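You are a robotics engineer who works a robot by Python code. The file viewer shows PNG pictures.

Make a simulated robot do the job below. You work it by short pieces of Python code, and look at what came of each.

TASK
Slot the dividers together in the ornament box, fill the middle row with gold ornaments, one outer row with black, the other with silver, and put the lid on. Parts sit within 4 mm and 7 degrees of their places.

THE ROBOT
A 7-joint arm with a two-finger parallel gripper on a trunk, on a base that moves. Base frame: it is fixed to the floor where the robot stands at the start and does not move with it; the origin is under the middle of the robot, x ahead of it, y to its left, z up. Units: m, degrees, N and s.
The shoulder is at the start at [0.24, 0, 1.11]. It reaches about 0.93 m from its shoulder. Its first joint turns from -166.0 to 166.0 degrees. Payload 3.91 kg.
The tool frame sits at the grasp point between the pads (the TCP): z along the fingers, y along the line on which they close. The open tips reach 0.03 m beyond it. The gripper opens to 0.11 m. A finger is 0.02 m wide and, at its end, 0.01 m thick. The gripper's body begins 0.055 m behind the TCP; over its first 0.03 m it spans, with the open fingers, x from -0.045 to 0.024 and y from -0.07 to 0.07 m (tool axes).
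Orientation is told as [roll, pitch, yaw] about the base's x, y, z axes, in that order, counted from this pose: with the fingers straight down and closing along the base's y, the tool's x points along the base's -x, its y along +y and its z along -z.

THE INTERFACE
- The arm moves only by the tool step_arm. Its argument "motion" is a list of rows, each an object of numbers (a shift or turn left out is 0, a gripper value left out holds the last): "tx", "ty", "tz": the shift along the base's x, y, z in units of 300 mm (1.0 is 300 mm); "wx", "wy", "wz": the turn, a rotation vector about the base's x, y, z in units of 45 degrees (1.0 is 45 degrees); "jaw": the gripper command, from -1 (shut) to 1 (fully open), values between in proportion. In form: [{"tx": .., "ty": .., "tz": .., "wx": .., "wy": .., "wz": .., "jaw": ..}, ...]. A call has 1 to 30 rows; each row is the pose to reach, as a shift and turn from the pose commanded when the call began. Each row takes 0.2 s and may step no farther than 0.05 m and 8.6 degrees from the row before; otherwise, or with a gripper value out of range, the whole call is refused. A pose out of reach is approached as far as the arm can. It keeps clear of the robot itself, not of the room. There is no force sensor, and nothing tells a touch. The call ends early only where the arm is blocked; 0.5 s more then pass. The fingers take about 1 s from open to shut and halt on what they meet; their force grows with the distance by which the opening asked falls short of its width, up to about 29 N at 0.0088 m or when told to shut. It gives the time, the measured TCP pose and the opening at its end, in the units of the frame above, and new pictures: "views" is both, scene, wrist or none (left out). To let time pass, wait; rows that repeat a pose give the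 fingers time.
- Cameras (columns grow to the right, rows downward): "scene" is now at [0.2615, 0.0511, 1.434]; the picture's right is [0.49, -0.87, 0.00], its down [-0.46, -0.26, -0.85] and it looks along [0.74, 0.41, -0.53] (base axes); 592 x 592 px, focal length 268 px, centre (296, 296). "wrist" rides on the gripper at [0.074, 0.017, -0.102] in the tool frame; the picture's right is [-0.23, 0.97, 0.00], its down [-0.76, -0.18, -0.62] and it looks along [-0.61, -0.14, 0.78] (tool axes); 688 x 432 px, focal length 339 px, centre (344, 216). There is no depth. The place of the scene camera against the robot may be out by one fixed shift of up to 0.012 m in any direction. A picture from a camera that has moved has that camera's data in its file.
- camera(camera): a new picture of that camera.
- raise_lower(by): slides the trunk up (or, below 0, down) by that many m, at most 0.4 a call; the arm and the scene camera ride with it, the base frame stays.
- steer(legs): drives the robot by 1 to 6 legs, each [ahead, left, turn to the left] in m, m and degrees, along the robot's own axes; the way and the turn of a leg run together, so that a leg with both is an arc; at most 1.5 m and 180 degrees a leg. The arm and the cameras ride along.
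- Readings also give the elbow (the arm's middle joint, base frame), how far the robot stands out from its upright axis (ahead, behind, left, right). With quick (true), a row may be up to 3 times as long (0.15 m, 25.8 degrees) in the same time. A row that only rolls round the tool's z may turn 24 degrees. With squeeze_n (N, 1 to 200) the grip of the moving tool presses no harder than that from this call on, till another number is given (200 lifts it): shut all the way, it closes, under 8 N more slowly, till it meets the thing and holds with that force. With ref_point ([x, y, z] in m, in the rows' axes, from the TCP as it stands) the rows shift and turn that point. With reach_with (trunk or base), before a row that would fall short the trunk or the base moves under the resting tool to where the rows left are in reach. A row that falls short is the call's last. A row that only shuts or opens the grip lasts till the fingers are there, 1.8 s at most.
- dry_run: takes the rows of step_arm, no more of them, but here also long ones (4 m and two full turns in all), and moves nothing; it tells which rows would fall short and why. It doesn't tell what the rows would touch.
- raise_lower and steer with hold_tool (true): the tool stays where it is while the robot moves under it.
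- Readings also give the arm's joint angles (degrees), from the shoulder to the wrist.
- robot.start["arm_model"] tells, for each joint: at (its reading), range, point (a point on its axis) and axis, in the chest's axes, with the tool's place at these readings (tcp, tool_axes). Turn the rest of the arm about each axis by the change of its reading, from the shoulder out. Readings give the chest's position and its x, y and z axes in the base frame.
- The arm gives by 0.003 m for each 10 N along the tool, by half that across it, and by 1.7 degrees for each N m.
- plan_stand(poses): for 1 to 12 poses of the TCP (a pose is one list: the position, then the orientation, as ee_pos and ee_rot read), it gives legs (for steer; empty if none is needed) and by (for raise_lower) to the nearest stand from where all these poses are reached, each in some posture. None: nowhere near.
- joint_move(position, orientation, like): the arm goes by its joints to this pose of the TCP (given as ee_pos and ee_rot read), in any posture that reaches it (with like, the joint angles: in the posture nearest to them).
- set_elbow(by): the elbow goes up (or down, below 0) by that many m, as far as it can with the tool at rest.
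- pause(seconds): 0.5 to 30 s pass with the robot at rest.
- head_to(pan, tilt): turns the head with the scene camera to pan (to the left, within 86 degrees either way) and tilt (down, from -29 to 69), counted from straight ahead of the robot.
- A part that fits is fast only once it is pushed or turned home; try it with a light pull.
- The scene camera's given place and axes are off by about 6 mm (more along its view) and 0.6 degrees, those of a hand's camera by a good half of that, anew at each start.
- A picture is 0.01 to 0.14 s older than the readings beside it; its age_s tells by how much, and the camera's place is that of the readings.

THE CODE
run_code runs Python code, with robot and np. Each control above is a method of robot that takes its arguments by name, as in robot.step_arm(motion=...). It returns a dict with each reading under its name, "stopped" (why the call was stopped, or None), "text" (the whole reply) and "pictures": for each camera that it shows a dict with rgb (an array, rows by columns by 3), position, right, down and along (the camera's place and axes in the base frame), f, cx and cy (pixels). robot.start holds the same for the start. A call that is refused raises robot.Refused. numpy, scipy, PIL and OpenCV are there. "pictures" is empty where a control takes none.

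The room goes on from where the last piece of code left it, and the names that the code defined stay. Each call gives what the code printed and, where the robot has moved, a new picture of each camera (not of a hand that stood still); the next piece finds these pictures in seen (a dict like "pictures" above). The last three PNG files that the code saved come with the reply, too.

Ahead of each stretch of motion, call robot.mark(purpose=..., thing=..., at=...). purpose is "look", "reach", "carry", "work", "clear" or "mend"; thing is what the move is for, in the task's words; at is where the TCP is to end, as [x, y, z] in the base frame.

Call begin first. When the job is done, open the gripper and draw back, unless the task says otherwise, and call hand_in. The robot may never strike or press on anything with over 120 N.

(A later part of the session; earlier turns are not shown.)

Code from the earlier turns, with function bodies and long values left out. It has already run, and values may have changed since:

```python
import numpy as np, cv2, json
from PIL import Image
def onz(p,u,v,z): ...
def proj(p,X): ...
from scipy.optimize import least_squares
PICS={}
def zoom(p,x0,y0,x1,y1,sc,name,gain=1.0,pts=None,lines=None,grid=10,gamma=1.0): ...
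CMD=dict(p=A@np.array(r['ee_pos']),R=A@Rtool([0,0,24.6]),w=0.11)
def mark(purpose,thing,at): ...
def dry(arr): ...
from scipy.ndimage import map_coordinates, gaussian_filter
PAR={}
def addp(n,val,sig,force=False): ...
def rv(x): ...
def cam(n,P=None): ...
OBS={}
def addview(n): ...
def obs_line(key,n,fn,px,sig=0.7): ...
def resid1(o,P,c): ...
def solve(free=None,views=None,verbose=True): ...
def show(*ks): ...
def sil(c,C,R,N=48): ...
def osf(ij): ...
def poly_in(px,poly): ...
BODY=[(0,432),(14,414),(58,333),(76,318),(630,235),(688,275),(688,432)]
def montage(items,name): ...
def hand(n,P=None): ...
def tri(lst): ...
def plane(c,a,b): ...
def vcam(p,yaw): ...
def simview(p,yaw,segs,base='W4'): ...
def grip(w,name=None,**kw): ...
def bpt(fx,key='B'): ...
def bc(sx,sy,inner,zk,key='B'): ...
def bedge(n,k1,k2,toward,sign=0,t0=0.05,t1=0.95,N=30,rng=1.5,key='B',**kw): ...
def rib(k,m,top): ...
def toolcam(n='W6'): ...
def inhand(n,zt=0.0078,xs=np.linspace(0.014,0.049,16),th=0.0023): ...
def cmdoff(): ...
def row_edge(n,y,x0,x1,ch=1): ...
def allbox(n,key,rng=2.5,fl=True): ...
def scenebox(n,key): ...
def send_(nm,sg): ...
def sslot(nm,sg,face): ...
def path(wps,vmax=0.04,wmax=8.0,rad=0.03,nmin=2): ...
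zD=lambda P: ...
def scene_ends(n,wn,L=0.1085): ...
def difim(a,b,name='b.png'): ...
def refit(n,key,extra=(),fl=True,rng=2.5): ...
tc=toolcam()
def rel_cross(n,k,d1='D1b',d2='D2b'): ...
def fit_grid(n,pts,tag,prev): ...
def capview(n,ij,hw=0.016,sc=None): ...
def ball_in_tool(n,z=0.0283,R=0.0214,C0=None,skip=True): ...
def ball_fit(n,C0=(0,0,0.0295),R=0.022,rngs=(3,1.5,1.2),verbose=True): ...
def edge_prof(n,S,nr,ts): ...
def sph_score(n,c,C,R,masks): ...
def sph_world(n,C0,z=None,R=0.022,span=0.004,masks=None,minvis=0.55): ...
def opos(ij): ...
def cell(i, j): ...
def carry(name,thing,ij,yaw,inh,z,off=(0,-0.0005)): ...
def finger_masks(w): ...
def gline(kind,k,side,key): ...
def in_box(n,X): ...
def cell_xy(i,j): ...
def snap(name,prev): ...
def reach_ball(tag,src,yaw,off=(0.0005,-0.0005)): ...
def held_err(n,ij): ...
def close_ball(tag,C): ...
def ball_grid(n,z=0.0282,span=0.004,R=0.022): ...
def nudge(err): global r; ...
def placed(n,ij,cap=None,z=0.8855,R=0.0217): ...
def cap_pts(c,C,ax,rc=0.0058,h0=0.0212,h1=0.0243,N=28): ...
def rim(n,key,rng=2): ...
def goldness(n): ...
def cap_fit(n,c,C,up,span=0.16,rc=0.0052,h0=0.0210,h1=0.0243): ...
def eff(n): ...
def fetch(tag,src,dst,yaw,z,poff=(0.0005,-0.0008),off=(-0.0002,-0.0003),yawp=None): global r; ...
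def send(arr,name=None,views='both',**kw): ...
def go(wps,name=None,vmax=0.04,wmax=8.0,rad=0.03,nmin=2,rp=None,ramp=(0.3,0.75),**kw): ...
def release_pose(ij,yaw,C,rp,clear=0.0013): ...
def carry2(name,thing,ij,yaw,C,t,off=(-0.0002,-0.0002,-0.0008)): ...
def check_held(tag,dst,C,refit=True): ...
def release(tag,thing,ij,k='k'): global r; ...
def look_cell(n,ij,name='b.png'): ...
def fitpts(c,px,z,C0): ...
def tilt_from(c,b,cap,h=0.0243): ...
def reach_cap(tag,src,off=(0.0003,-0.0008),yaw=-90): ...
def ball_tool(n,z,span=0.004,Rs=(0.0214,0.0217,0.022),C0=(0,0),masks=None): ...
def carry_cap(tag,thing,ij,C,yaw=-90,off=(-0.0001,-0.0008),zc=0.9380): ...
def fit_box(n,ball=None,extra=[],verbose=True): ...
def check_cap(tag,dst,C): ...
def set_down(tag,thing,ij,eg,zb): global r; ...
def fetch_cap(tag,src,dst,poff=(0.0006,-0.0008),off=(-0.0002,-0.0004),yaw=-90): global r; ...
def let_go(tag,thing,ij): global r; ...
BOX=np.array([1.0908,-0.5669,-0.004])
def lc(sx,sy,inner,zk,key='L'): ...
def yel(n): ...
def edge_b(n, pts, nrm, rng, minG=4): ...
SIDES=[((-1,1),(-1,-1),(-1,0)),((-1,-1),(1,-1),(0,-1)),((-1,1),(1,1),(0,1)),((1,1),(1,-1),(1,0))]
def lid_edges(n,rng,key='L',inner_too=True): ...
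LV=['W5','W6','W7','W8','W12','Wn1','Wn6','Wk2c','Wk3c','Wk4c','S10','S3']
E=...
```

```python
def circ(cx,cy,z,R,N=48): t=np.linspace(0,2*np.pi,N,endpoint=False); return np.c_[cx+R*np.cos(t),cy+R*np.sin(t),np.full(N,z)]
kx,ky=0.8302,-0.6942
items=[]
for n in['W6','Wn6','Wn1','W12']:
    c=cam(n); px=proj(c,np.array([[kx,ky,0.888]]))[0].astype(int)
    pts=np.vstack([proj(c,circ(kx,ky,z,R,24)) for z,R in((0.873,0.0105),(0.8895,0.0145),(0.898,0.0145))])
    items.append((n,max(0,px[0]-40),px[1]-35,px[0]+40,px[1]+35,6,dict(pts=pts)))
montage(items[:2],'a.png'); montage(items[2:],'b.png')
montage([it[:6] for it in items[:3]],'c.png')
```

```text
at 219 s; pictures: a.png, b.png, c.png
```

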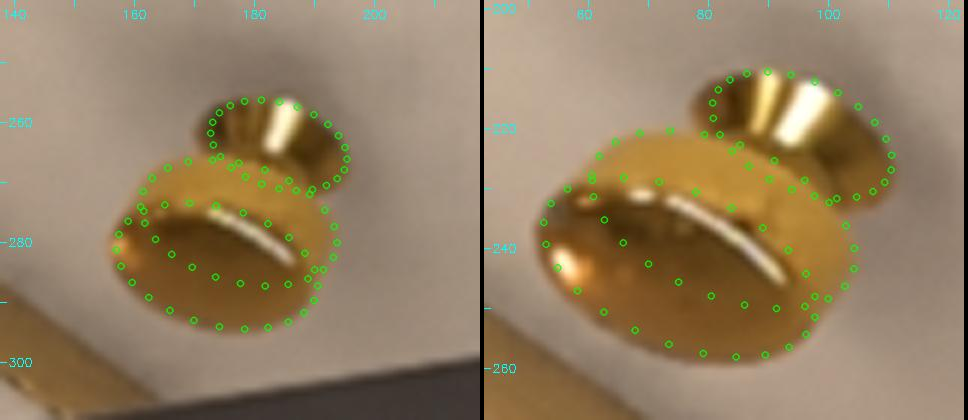

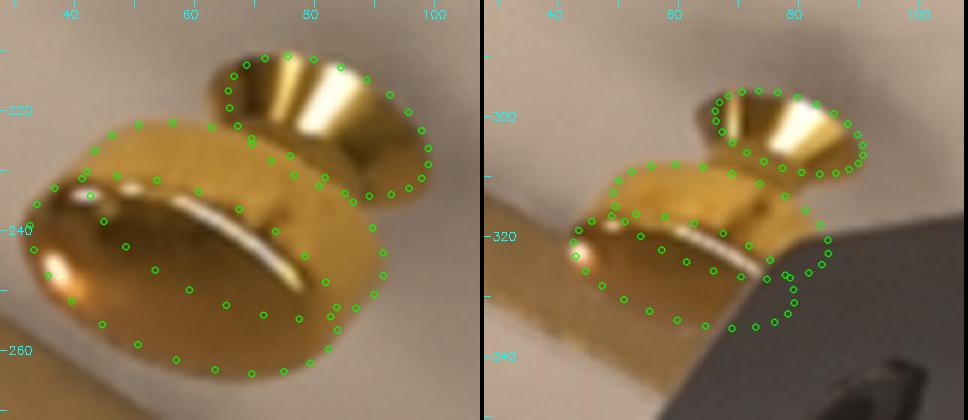

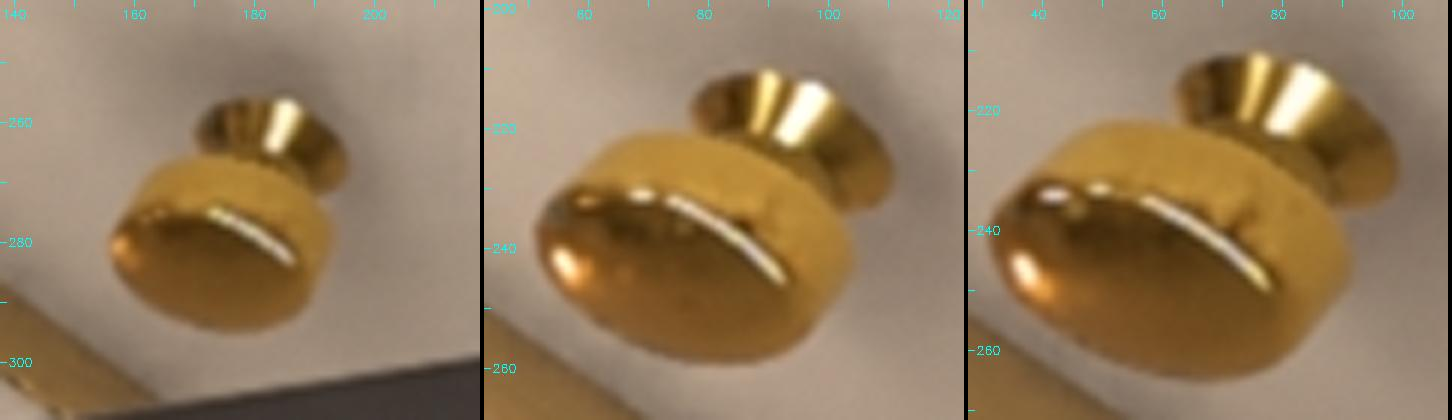

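```python
im=PICS['Ws4e']['rgb'].copy()
for swap,col in((0,(0,255,0)),(1,(0,255,255))):
    hx,hy=(0.1163,0.0885) if swap==0 else (0.0885,0.1163)
    for zz in(0.035,0.048):
        for a,b in(((-hx,-hy),(hx,-hy)),((hx,-hy),(hx,hy)),((hx,hy),(-hx,hy)),((-hx,hy),(-hx,-hy))):
            X=np.c_[np.linspace(a,b,60),np.full(60,zz)]; S=proj(tc,X)
            for s in S: cv2.circle(im,tuple(int(x) for x in s),1,col,-1)
Image.fromarray(cv2.resize(im,None,fx=2,fy=2)).save('a.png')
for n in['W17','W18','W21','W24']: print(n,PICS[n].get('q'),PICS[n]['cp'])
```

```text
W17 [ 55.8  97.8 -91.2  61.5 -82.8  92.6   5.6] [ 1.0912 -0.6218  0.972 ]
W18 [ 56.2  95.9 -92.2  62.6 -83.6  90.6   6.1] [ 1.0904 -0.621   0.947 ]
W21 [ 55.1  99.6 -92.3  69.4 -80.6  91.3  14.2] [ 1.0905 -0.5658  0.972 ]
W24 [ 52.6 100.  -91.6  74.2 -80.2  91.3  21.3] [ 1.0914 -0.511   0.972 ]
at 219 s; pictures: a.png
```

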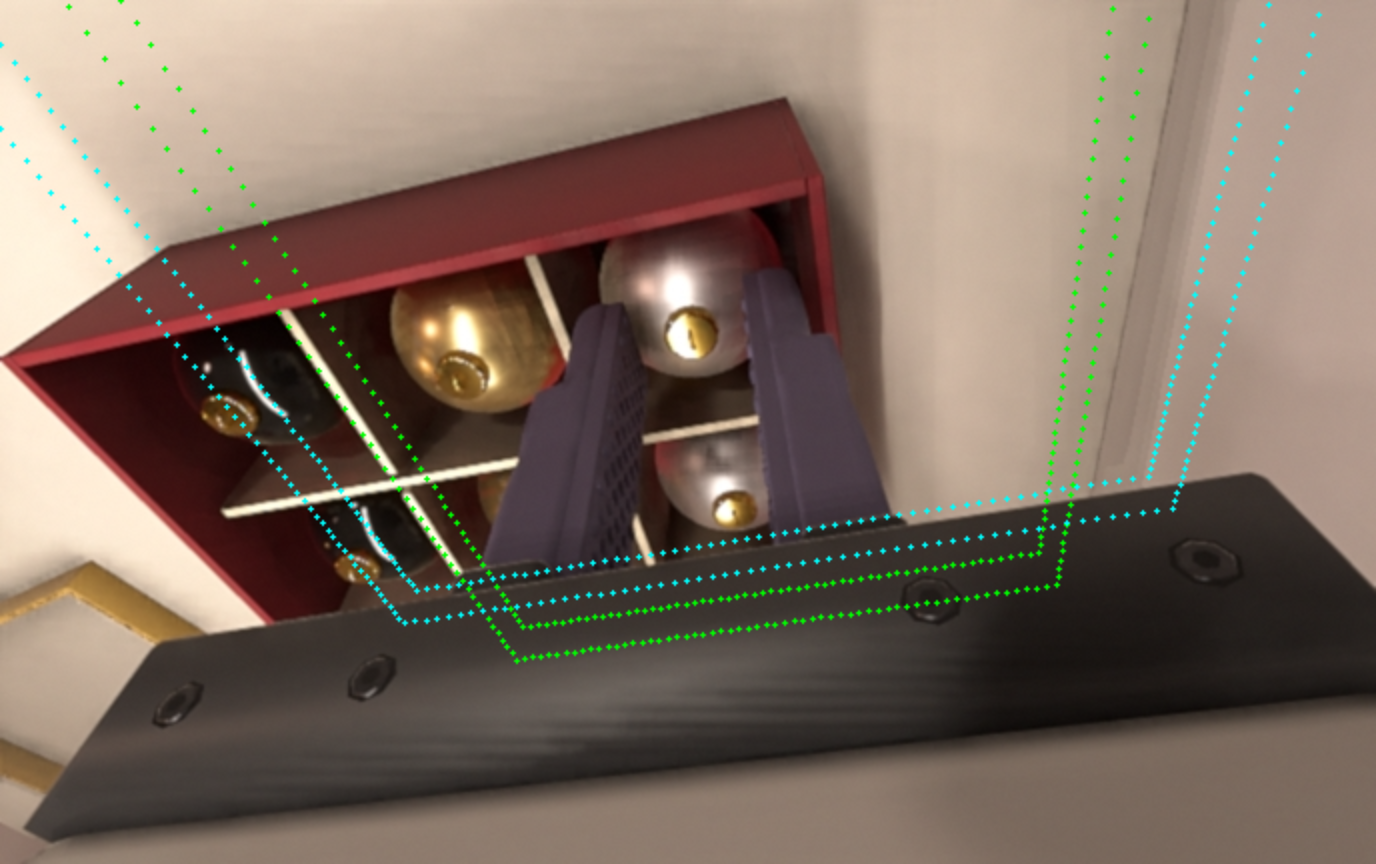

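```python
YL=-180+np.degrees(PAR['L'][2]); KN=np.array([0.8302,-0.6942]); p0=CMD['p'].copy()
mark('reach','lid',(KN[0],KN[1],0.909))
wps=[(p0[0],p0[1],0.975,-90,CMD['w'],0.7),(KN[0],KN[1],0.975,YL,0.048),(KN[0],KN[1],0.935,YL,0.048,0.5),(KN[0],KN[1],0.909,YL,0.048,0.25)]
arr=path(wps,0.045,8.0,0.02,2); print(len(arr)); print(arr.round(4)); dry(arr[:30])
```

```text
16
[[   1.1464   -0.4852    0.9525  -90.        0.024 ]
 [   1.1304   -0.4957    0.975   -93.838     0.048 ]
 [   1.099    -0.5165    0.975  -101.4282    0.048 ]
 [   1.0675   -0.5373    0.975  -109.0184    0.048 ]
 [   1.036    -0.5581    0.975  -116.6086    0.048 ]
 [   1.0045   -0.5789    0.975  -124.1988    0.048 ]
 [   0.973    -0.5998    0.975  -131.789     0.048 ]
 [   0.9415   -0.6206    0.975  -139.3792    0.048 ]
 [   0.9101   -0.6414    0.975  -146.9694    0.048 ]
 [   0.8786   -0.6622    0.975  -154.5595    0.048 ]
 [   0.8471   -0.683     0.975  -162.1497    0.048 ]
 [   0.8302   -0.6942    0.9575 -166.2231    0.048 ]
 [   0.8302   -0.6942    0.9382 -166.2246    0.048 ]
 [   0.8302   -0.6942    0.9245 -166.2246    0.048 ]
 [   0.8302   -0.6942    0.9138 -166.2246    0.048 ]
 [   0.8302   -0.6942    0.909  -166.2246    0.048 ]]
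every row is in reach
at 219 s; pictures: scene, wrist
```

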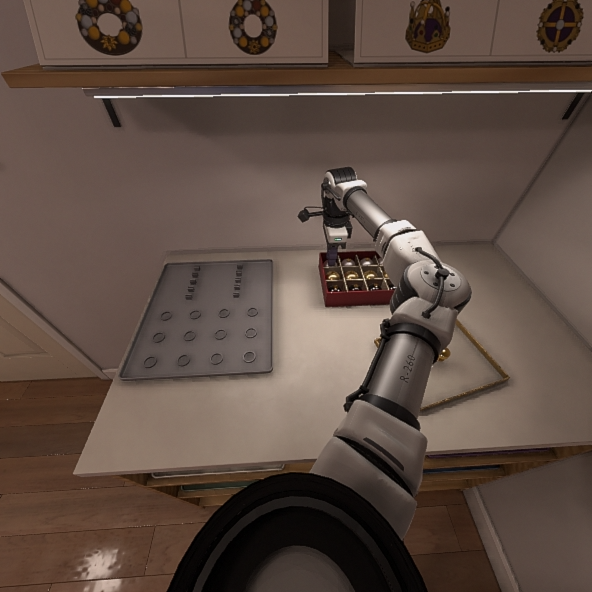

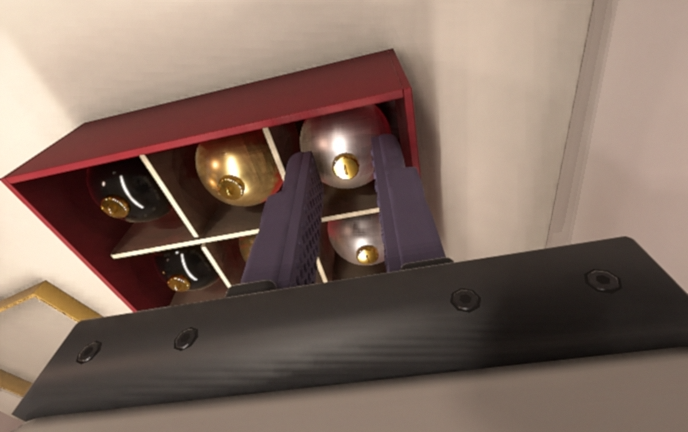

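```python
arr[1,4]=0.024
r=send(arr,'l1'); addview('Wl1')
c=cam('Wl1'); pts=np.vstack([proj(c,circ(kx,ky,z,R,24)) for z,R in((0.873,0.0113),(0.8895,0.0147),(0.899,0.0147))])
zoom('Wl1',250,100,450,260,5,'a.png',1.2,pts=pts)
El=lid_edges('Wl1',5); zoom('Wl1',0,0,688,330,2,'b.png',1.1,pts=El,grid=20)
for (n,k),o in OBS.items():
    if n=='Wl1': e=resid1(o,PAR,cam(n)); print(n,k,len(e),np.median(e).round(2),e.std().round(2))
```

```text
l1 t 222.7 cmd [ 0.8302 -0.6942  0.909 ] -166.2 err mm [-0.6 -0.2  0.9] deg [ 0.2  0.  -0.1] w 0.0476 q [100.5, 84.9, -89.2, 108.0, -94.3, 92.4, -6.7] chest z 1.1348 
Wl1 lid(-1, 1)(-1, -1)1 27 -1.0 0.14
Wl1 lid(-1, -1)(1, -1)0 36 -1.0 0.82
Wl1 lid(-1, -1)(1, -1)1 36 -1.55 0.44
Wl1 lid(-1, 1)(1, 1)0 46 -0.05 0.14
Wl1 lid(-1, 1)(1, 1)1 48 0.15 0.12
at 223 s; pictures: scene, wrist, a.png, b.png
```

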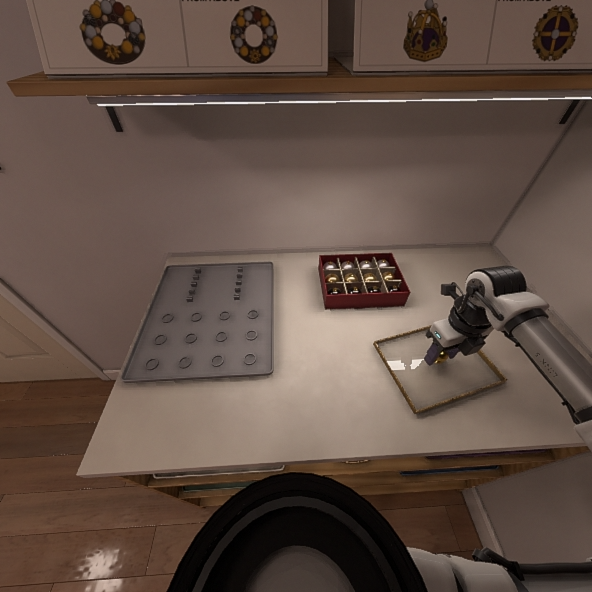

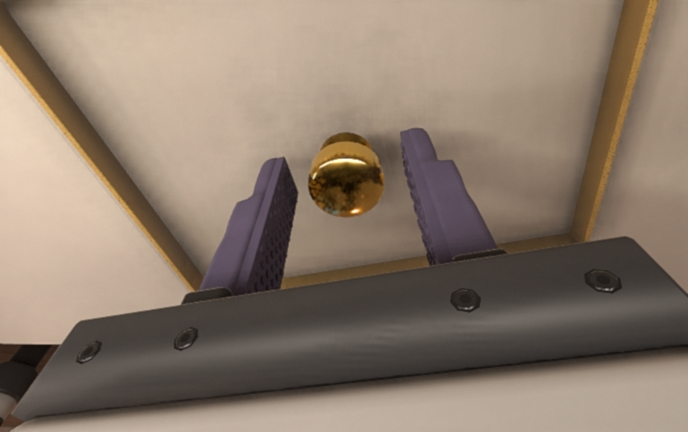

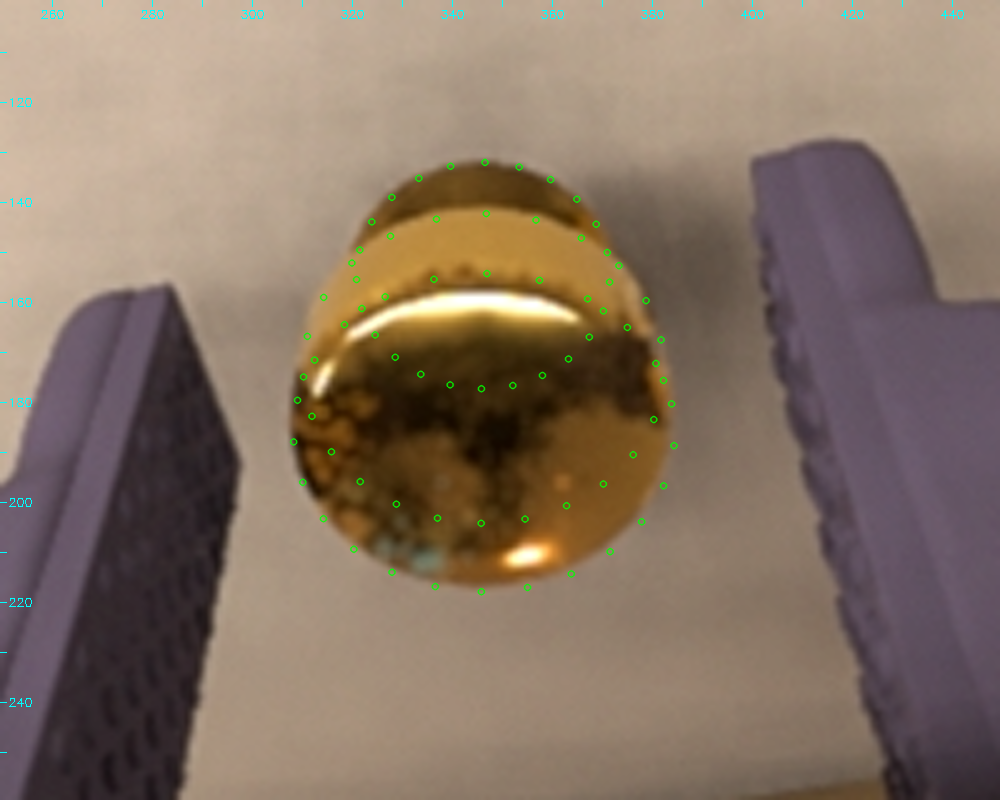

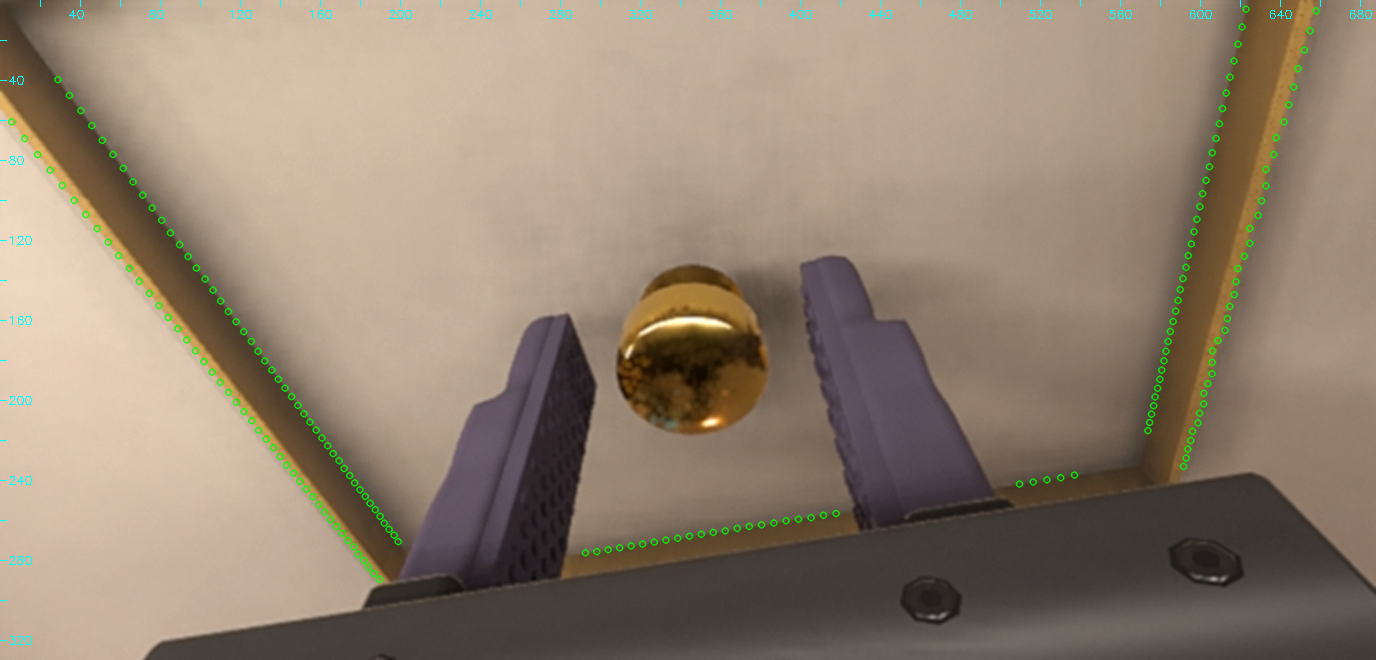

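```python
print(r['text'][:900])
addview('Sl1')
LV2=LV+['Wl1']
for rng in(2.5,1.5):
    E={n:lid_edges(n,rng) for n in LV2}
    solve(['L','lW','lL','lt','lz','lb','dWl1','dW6','dWn6','dWn1','dS10','dS3'],LV2,False)
    show('L','lW','lL','lt','lz','lb','dWl1')
for (n,k),o in OBS.items():
    if n=='Wl1': e=resid1(o,PAR,cam(n)); print(n,k,len(e),np.median(e).round(2),e.std().round(2))
zoom('Sl1',310,240,420,315,10,'a.png',1.6,gamma=0.8)
montage([('Wl1',590,0,688,80,7,dict(pts=E['Wl1'])),('Wl1',0,10,100,110,6,dict(pts=E['Wl1']))],'b.png')
```

```text
t: 222.7
ee_pos: [1.0453, -0.2787, 0.9099]
ee_rot: [-0.2, 0.0, -141.3]
gripper_width: 0.0476
joint angles: [100.5, 84.9, -89.2, 108.0, -94.3, 92.4, -6.7]
elbow: [0.7214, -0.4413, 1.1041]
joints allow a turn about the tool's z of: [180.0, -160.0]
trunk travel left (down, up): [-0.639, 0.043]
robot x, y, heading: [0.3835, -0.2023, 24.6]
stands out: [0.671, 0.34, 0.34, 0.427]
chest position: [0.5098, -0.143, 1.1348]
chest axes: [[0.9084, 0.4182, 0.0], [-0.4182, 0.9084, 0.0], [0.0, 0.0, 1.0]]
head pan, tilt: [-3.0, 47.0]
L [ 829.9 -694.4  241.2] +- [0.2 0.2 0.9]
lW [177.5] +- [0.2]
lL [232.9] +- [0.3]
lt [2.5] +- [0.1]
lz [872.2] +- [0.1]
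lb [858.7] +- [0.1]
dWl1 [-0.3 -0.1  0.3 -0.   0.2 -0.1] +- [0.3 0.2 0.2 1.3 1.2 1.2]
L [ 830.  -694.5  241.3] +- [0.2 0.2 0.9]
lW [177.5] +- [0.2]
lL [233.1] +- [0.3]
lt [2.5] +- [0.1]
lz [872.2] +- [0.1]
lb [858.7] +- [0.1]
dWl1 [-0.2 -0.1  0.3 -0.   0.1 -0.1] +- [0.3 0.2 0.2 1.3 1.2 1.2]
Wl1 lid(-1, 1)(-1, -1)1 27 -0.0 0.14
Wl1 lid(-1, -1)(1, -1)0 36 0.35 0.34
Wl1 lid(-1, -1)(1, -1)1 36 -0.33 0.21
Wl1 lid(-1, 1)(1, 1)0 46 -0.02 0.1
Wl1 lid(-1, 1)(1, 1)1 48 0.03 0.12
at 223 s; pictures: a.png, b.png
```

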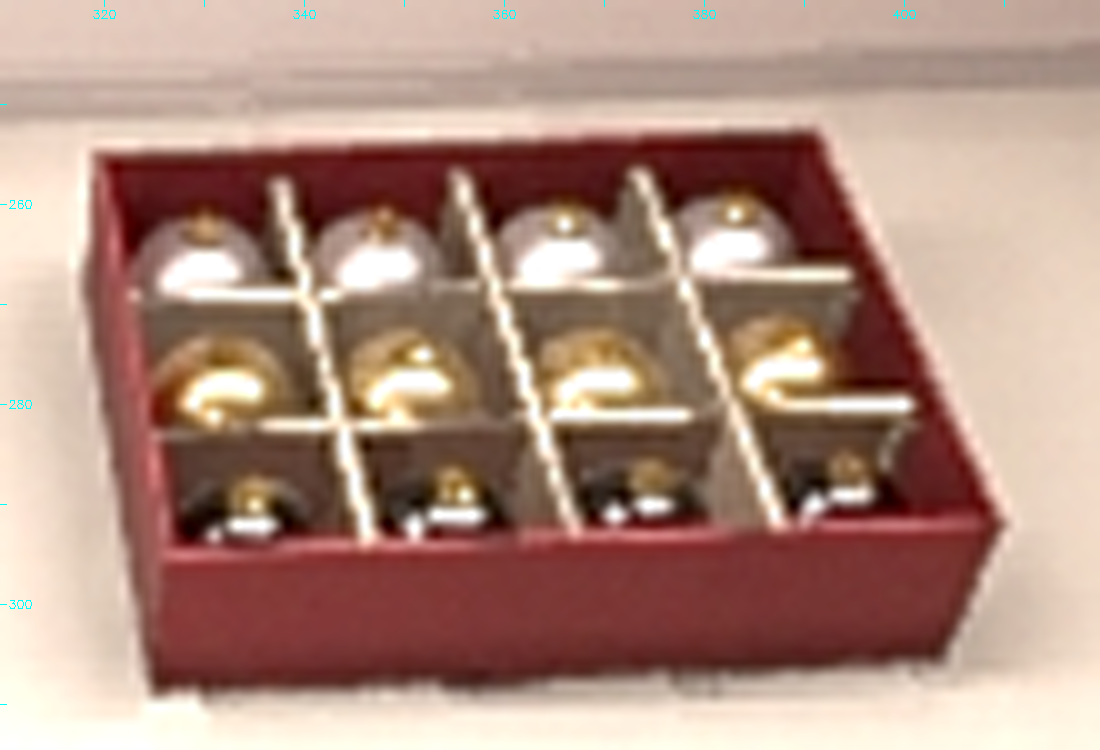

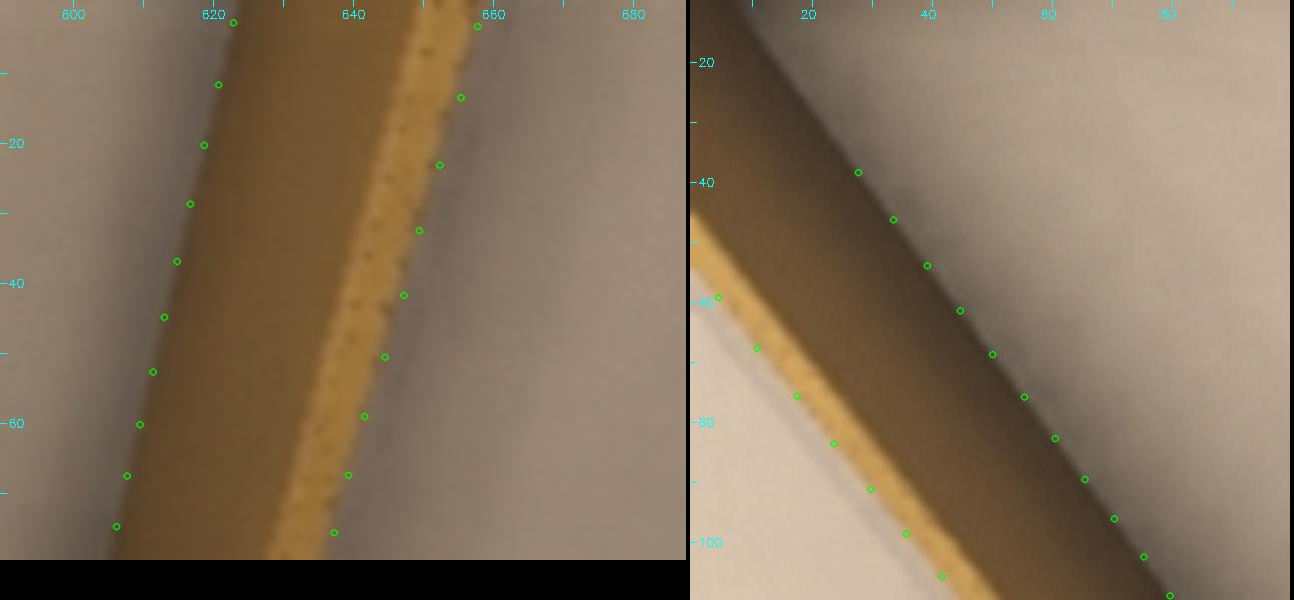

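```python
r=grip(0,'l2',squeeze_n=25); addview('Wl2')
def toolpts_fn(sx,sy,inner,zk,key):
    # lid pose in the tool frame: key = [x,y,z of top centre, rotvec]; lid x = tool x, lid y = tool y, z down
    def f(P):
        x=np.array([sx*(P['lW'][0]/2-inner*P['lt'][0]),sy*(P['lL'][0]/2-inner*P['lt'][0]),P['lz'][0]-P[zk][0]])
        return P[key][:3]+rv(P[key][3:])@x
    return f
p,R=hand('Wl1'); Lc=np.r_[PAR['L'][:2],PAR['lz'][0]]; a=PAR['L'][2]
print('lid top centre in tool',(R.T@(Lc-p)*1000).round(1),'lid x axis in tool',R.T@np.array([np.cos(a),np.sin(a),0]), 'z',R.T@np.array([0,0,-1]))
montage([('Wl1',270,110,430,240,4),('Wl2',270,110,430,240,4)],'a.png')
d=np.abs(PICS['Wl1']['rgb'].astype(int)-PICS['Wl2']['rgb']).sum(2); Image.fromarray(np.clip(d*3,0,255).astype(np.uint8)).resize((1376,864)).save('b.png')
```

```text
l2 t 224.0 cmd [ 0.8302 -0.6942  0.909 ] -166.2 err mm [-0.7 -0.2  0.9] deg [ 0.2  0.  -0.1] w 0.0287 q [100.5, 84.9, -89.2, 108.0, -94.3, 92.4, -6.7] chest z 1.1348 
lid top centre in tool [ 0.3  0.5 37.7] lid x axis in tool [ 1.     -0.0011  0.0003] z [-0.0003  0.002   1.    ]
at 224 s; pictures: scene, wrist, a.png, b.png
```

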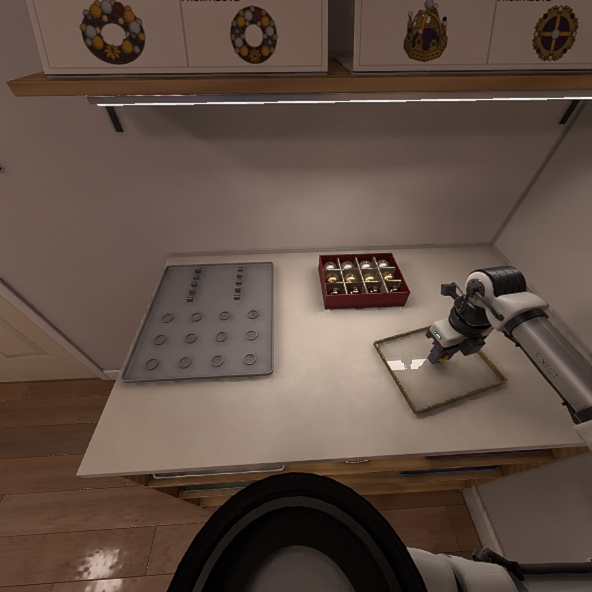

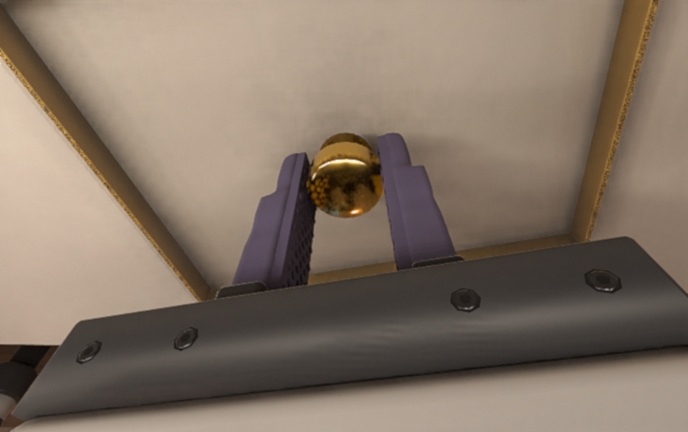

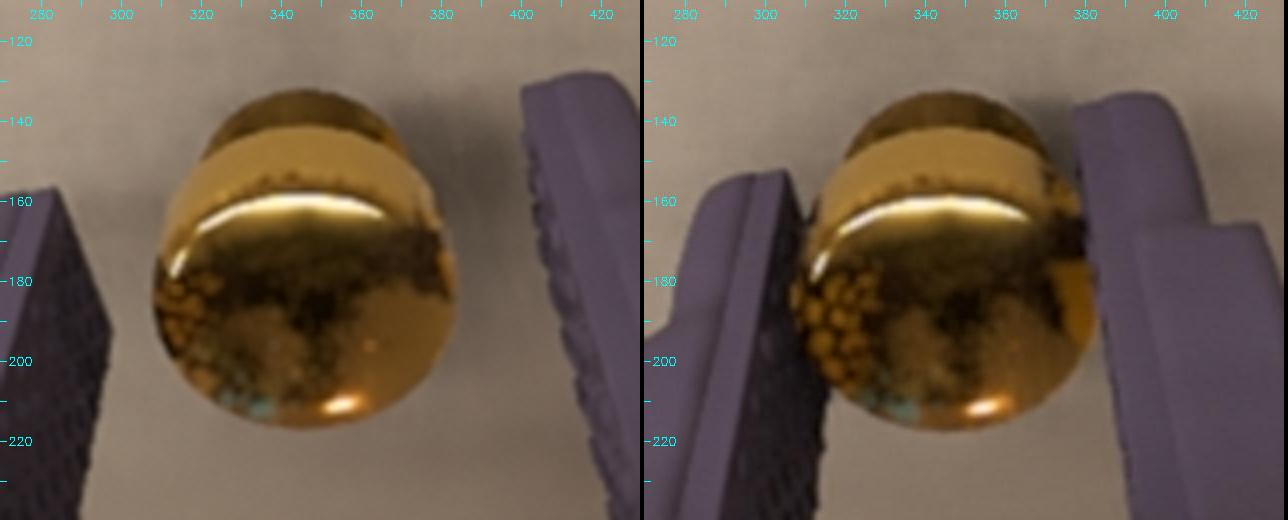

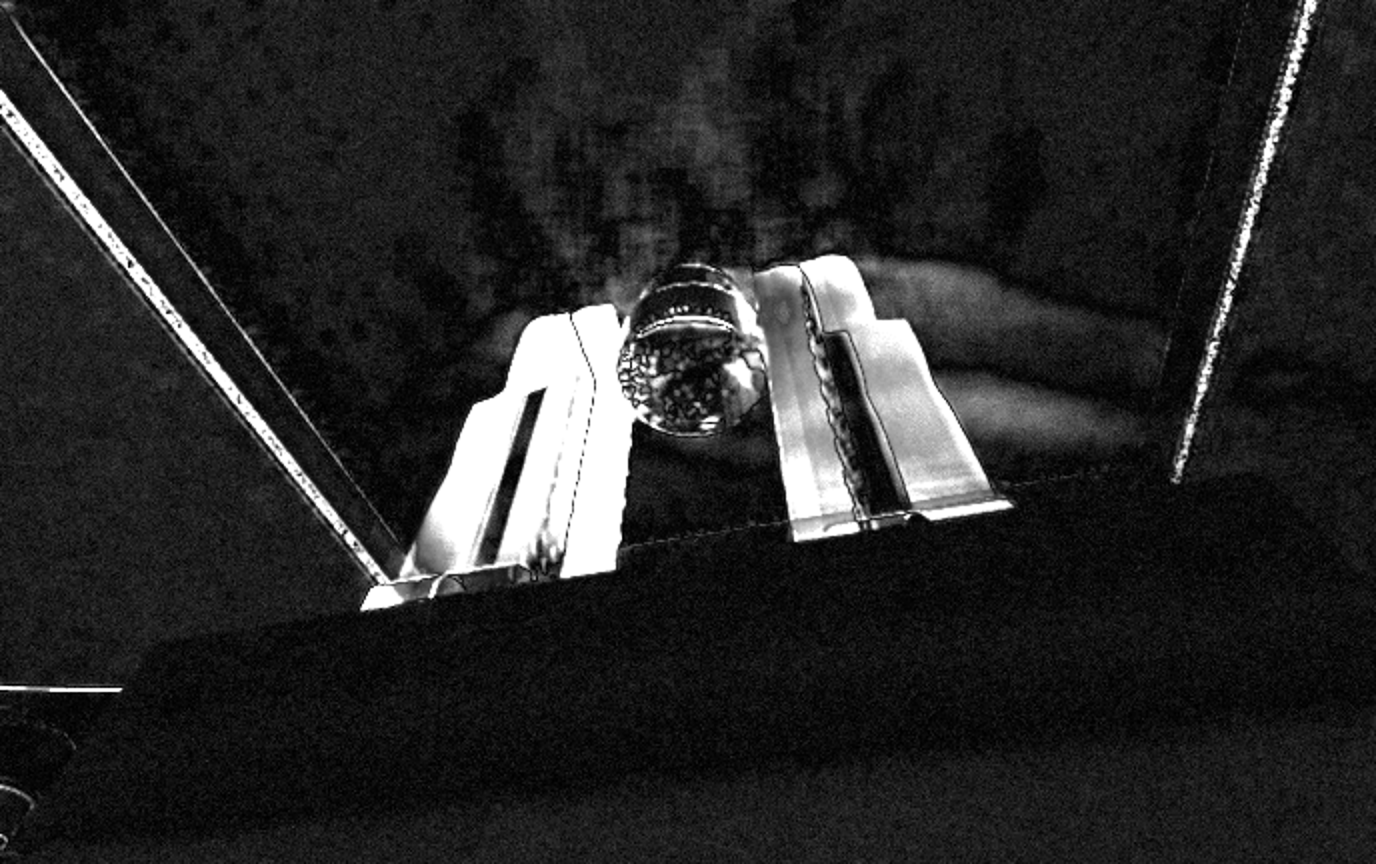

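```python
YB=-180.25; TB=np.array([1.0910,-0.5665]); p0=CMD['p'].copy()
mark('carry','lid',(TB[0],TB[1],0.955))
wps=[(p0[0],p0[1],0.93,CMD['yaw'],0,0.35),(p0[0],p0[1],0.997,CMD['yaw'],0,0.8),(TB[0],TB[1],0.997,YB,0),(TB[0],TB[1],0.978,YB,0,0.3)]
arr=path(wps,0.03,4.0,0.03,2); print(len(arr)); print(arr.round(4))
r=send(arr,'l3'); addview('Wl3'); addview('Sl3')
zoom('Wl3',0,0,688,330,2,'a.png',1.2,grid=20); zoom('Sl3',305,225,425,320,9,'b.png',1.5,gamma=0.8)
```

```text
17
[[   0.8302   -0.6942    0.9148 -166.2246    0.    ]
 [   0.8302   -0.6942    0.926  -166.2246    0.    ]
 [   0.8302   -0.6942    0.9428 -166.2246    0.    ]
 [   0.8302   -0.6942    0.9652 -166.2246    0.    ]
 [   0.8363   -0.6912    0.9888 -166.5537    0.    ]
 [   0.8601   -0.6796    0.997  -167.832     0.    ]
 [   0.8869   -0.6664    0.997  -169.2756    0.    ]
 [   0.9138   -0.6533    0.997  -170.7192    0.    ]
 [   0.9406   -0.6401    0.997  -172.1628    0.    ]
 [   0.9675   -0.627     0.997  -173.6064    0.    ]
 [   0.9943   -0.6138    0.997  -175.0501    0.    ]
 [   1.0212   -0.6007    0.997  -176.4937    0.    ]
 [   1.048    -0.5876    0.997  -177.9373    0.    ]
 [   1.074    -0.5748    0.9966 -179.3342    0.    ]
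 [   1.0901   -0.5669    0.9912 -180.2042    0.    ]
 [   1.091    -0.5665    0.982  -180.25      0.    ]
 [   1.091    -0.5665    0.978  -180.25      0.    ]]
l3 t 227.7 cmd [ 1.091  -0.5665  0.978 ] -180.2 err mm [1.8 1.9 1.8] deg [-0.2  0.1  0.4] w 0.0287 q [54.6, 93.4, -86.4, 69.2, -88.2, 94.7, 14.3] chest z 1.1315
at 228 s; pictures: scene, wrist, a.png, b.png
```

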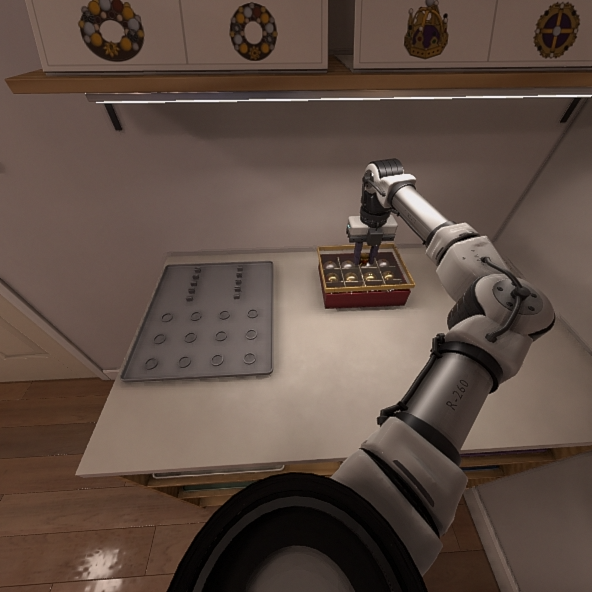

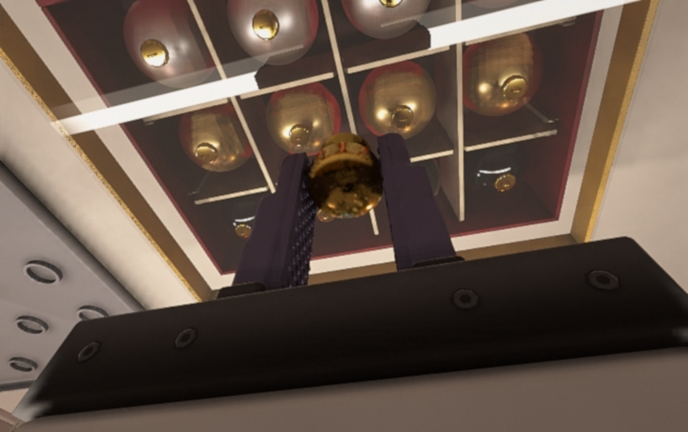

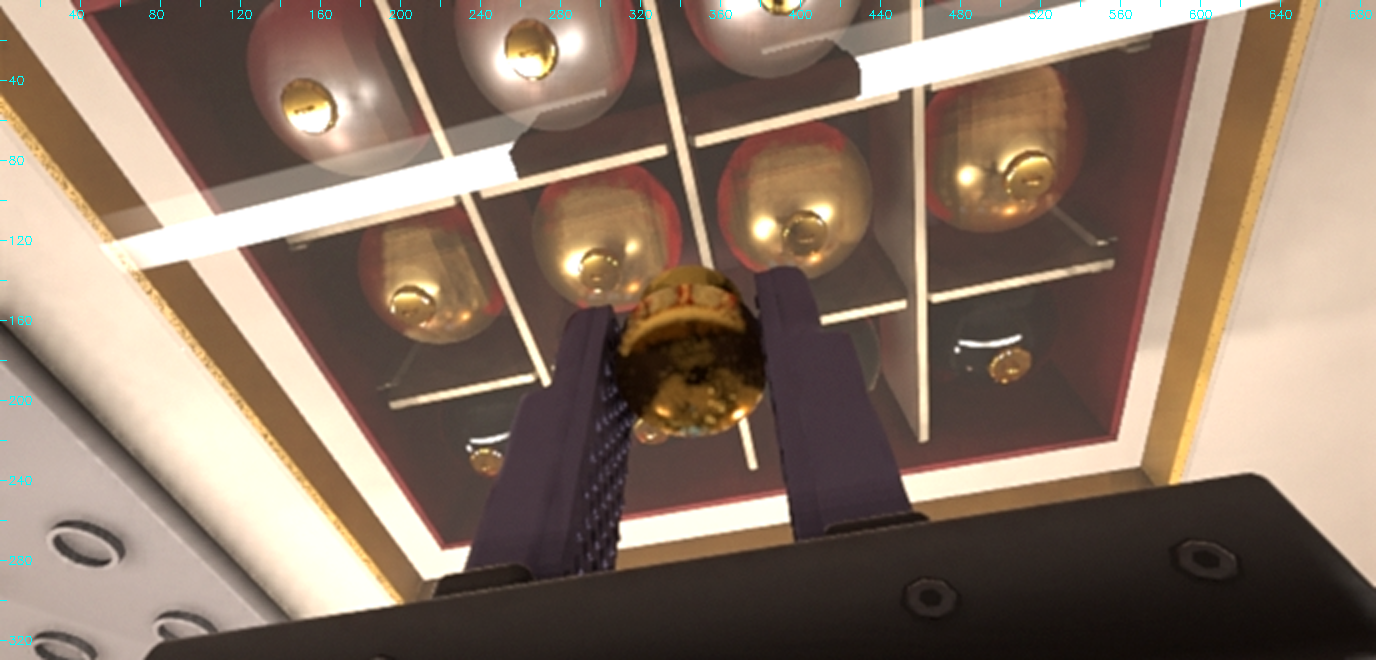

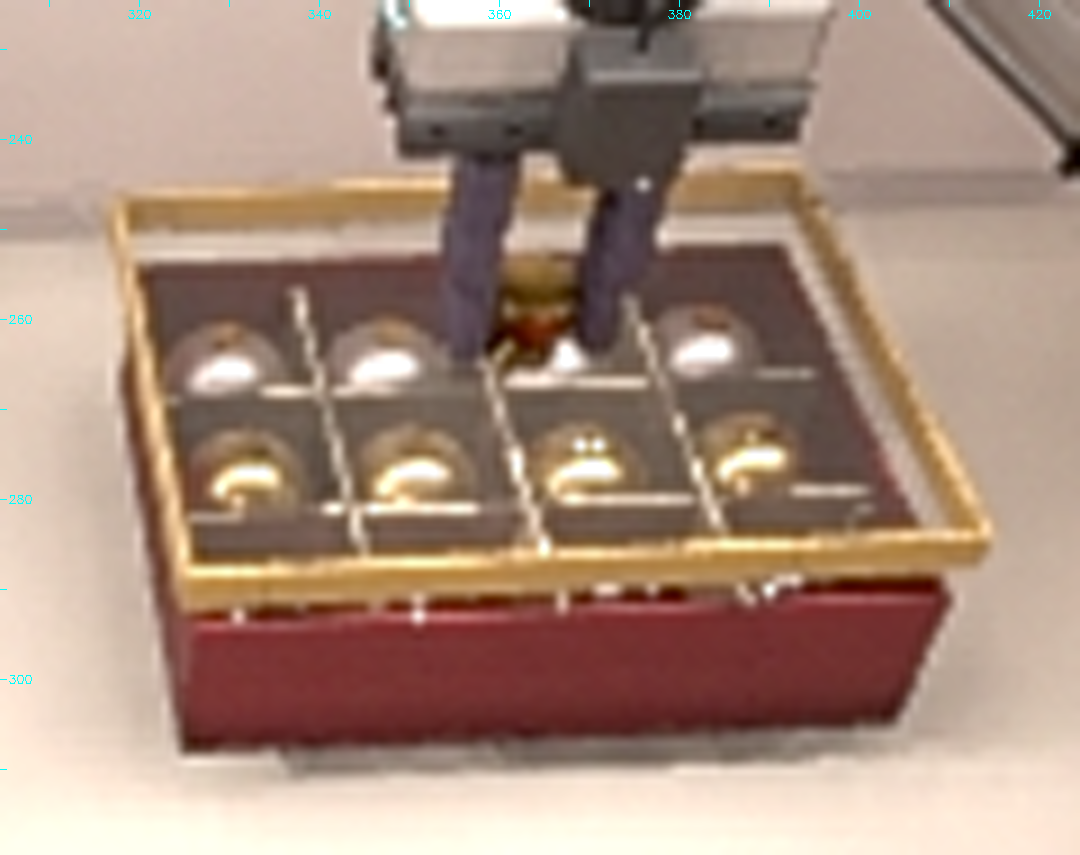

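```python
def lid_tool(n,key=None,rngs=(3,2,1.5)):
    key=key or 'T'+n
    x=np.array([0.0003,0.0003,0.0377,0,0,0.]); masks=[BODY]+finger_masks(PICS[n]['w'])
    def pts(x,sx,sy,inner,zk): return x[:3]+rv(x[3:])@np.array([sx*(PAR['lW'][0]/2-inner*PAR['lt'][0]),sy*(PAR['lL'][0]/2-inner*PAR['lt'][0]),PAR['lz'][0]-PAR[zk][0]])
    c=dict(tc); c['Rc']=np.c_[tc['right'],tc['down'],tc['along']]
    for rng in rngs:
        L=[]
        for k1,k2,tw in SIDES[:3]:
            for inner,zk in((0,'lz'),(1,'lb')):
                a,b=pts(x,*k1,inner,zk),pts(x,*k2,inner,zk); X=a+(b-a)*np.linspace(0.05,0.95,60)[:,None]; S=proj(c,X)
                t=S[-1]-S[0]; nr=np.array([t[1],-t[0]]); nr/=np.linalg.norm(nr)
                if (proj(c,X[30]+np.r_[tw,0]*(1-2*inner)*0.001)-S[30])@nr<0: nr=-nr
                ok=np.ones(len(S),bool)
                for m in masks: ok&=~poly_in(S,m)
                e=edge_b(n,S[ok],np.tile(nr,(ok.sum(),1)),rng)
                if len(e)>=5: L.append((k1,k2,inner,zk,e))
        def f(x_):
            out=[]
            for k1,k2,inner,zk,e in L:
                rr=resid1(('l',n,lambda P:(pts(x_,*k1,inner,zk),pts(x_,*k2,inner,zk)),e,1),PAR,c); out.append(rr/(1+(rr/0.7)**2)**0.25/(0.3*np.sqrt(len(e)/4)))
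            return np.r_[np.concatenate(out),(x_[:3]-[0.0003,0.0003,0.0377])/0.0007,x_[3:]/0.02]
        x=least_squares(f,x,x_scale=[1e-3]*3+[1e-2]*3).x
    print(n,'lid in tool mm',(x[:3]*1000).round(2),'rot deg',np.degrees(x[3:]).round(2))
    return x,np.vstack([l[4] for l in L])
for n in['Wl1','Wl2','Wl3']: xl,El=lid_tool(n)
def box_b(n,rngs=(5,2.5,1.5)):
    key='B_'+n[1:]; addp(key,BOX,[0.004,0.004,0.01],True); PAR['d'+n][:]=0; masks=[BODY]+finger_masks(PICS[n]['w'])
    for rng in rngs:
        out=[]; c=cam(n)
        for k1,k2,tw in SIDES[:3]:
            f1,f2=bc(*k1,0,'bz',key),bc(*k2,0,'bz',key); X=f1(PAR)+(f2(PAR)-f1(PAR))*np.linspace(0.03,0.97,70)[:,None]; S=proj(c,X)
            t=S[-1]-S[0]; nr=np.array([t[1],-t[0]]); nr/=np.linalg.norm(nr)
            if (proj(c,X[30]+np.r_[tw,0]*0.001)-S[30])@nr<0: nr=-nr
            ok=np.ones(len(S),bool)
            for m in masks: ok&=~poly_in(S,m)
            e=edge_b(n,S[ok],np.tile(nr,(ok.sum(),1)),rng,8); kk=f'box{k1}{k2}'; OBS.pop((n,kk),None)
            if len(e)>=5: obs_line(kk,n,lambda P,f1=f1,f2=f2:(f1(P),f2(P)),e,0.3); out.append(e)
        solve([key,'d'+n],[n],False)
    show(key,'d'+n); return np.vstack(out)
Eb=box_b('Wl3')
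def rel(n,xl):
    p,R=hand(n); B=PAR['B_'+n[1:]]; Rl=R@rv(xl[3:]); Lc=p+R@xl[:3]
    bot=Lc+Rl@np.array([0,0,PAR['lz'][0]-PAR['lb'][0]]); ya=np.arctan2(Rl[1,0],Rl[0,0])
    print('hand',p.round(4),'lid bottom centre - box mm',((bot[:2]-B[:2])*1000).round(2),'above rim',((bot[2]-PAR['bz'][0])*1000).round(1),'plate above rim',((Lc[2]-PAR['bz'][0])*1000).round(1),'yaw diff deg',np.degrees(ya-B[2]).round(2),'tilt deg',np.degrees(Rl[:2,2]).round(2))
rel('Wl3',xl)
c=cam('Wl3'); B=PAR['B_l3']; pts=[]
for i in range(3):
    for j in range(4):
        xy=cell_xy(i,j); C=bpt(lambda P:(xy[0],xy[1],0.886),'B_l3')(PAR)
        pts+= [sil(c,C,0.0217,28),proj(c,circ(C[0],C[1],0.910,0.0053,10))]
zoom('Wl3',0,0,688,330,2,'a.png',1.1,grid=20,pts=np.vstack([Eb,El]))
zoom('Wl3',100,0,560,250,3,'b.png',1.5,gamma=0.8,grid=20,pts=np.vstack(pts))
```

```text
Wl1 lid in tool mm [ 0.3   0.34 37.71] rot deg [-0.21 -0.03 -0.09]
Wl2 lid in tool mm [ 0.3   0.2  37.36] rot deg [-0.16 -0.06 -0.13]
Wl3 lid in tool mm [ 0.3   0.26 37.22] rot deg [-0.14 -0.11 -0.14]
B_l3 [1090.7 -567.4   -6.3] +- [0.6 0.6 1.9]
dWl3 [ 0.   0.   0.7  0.  -0.   0. ] +- [0.6 0.6 0.1 1.3 1.2 1.4]
hand [ 1.0921 -0.5646  0.9797] lid bottom centre - box mm [1.67 2.37] above rim 11.7 plate above rim 25.1 yaw diff deg 0.52 tilt deg [-0.19 -0.29]
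at 228 s; pictures: a.png, b.png
```

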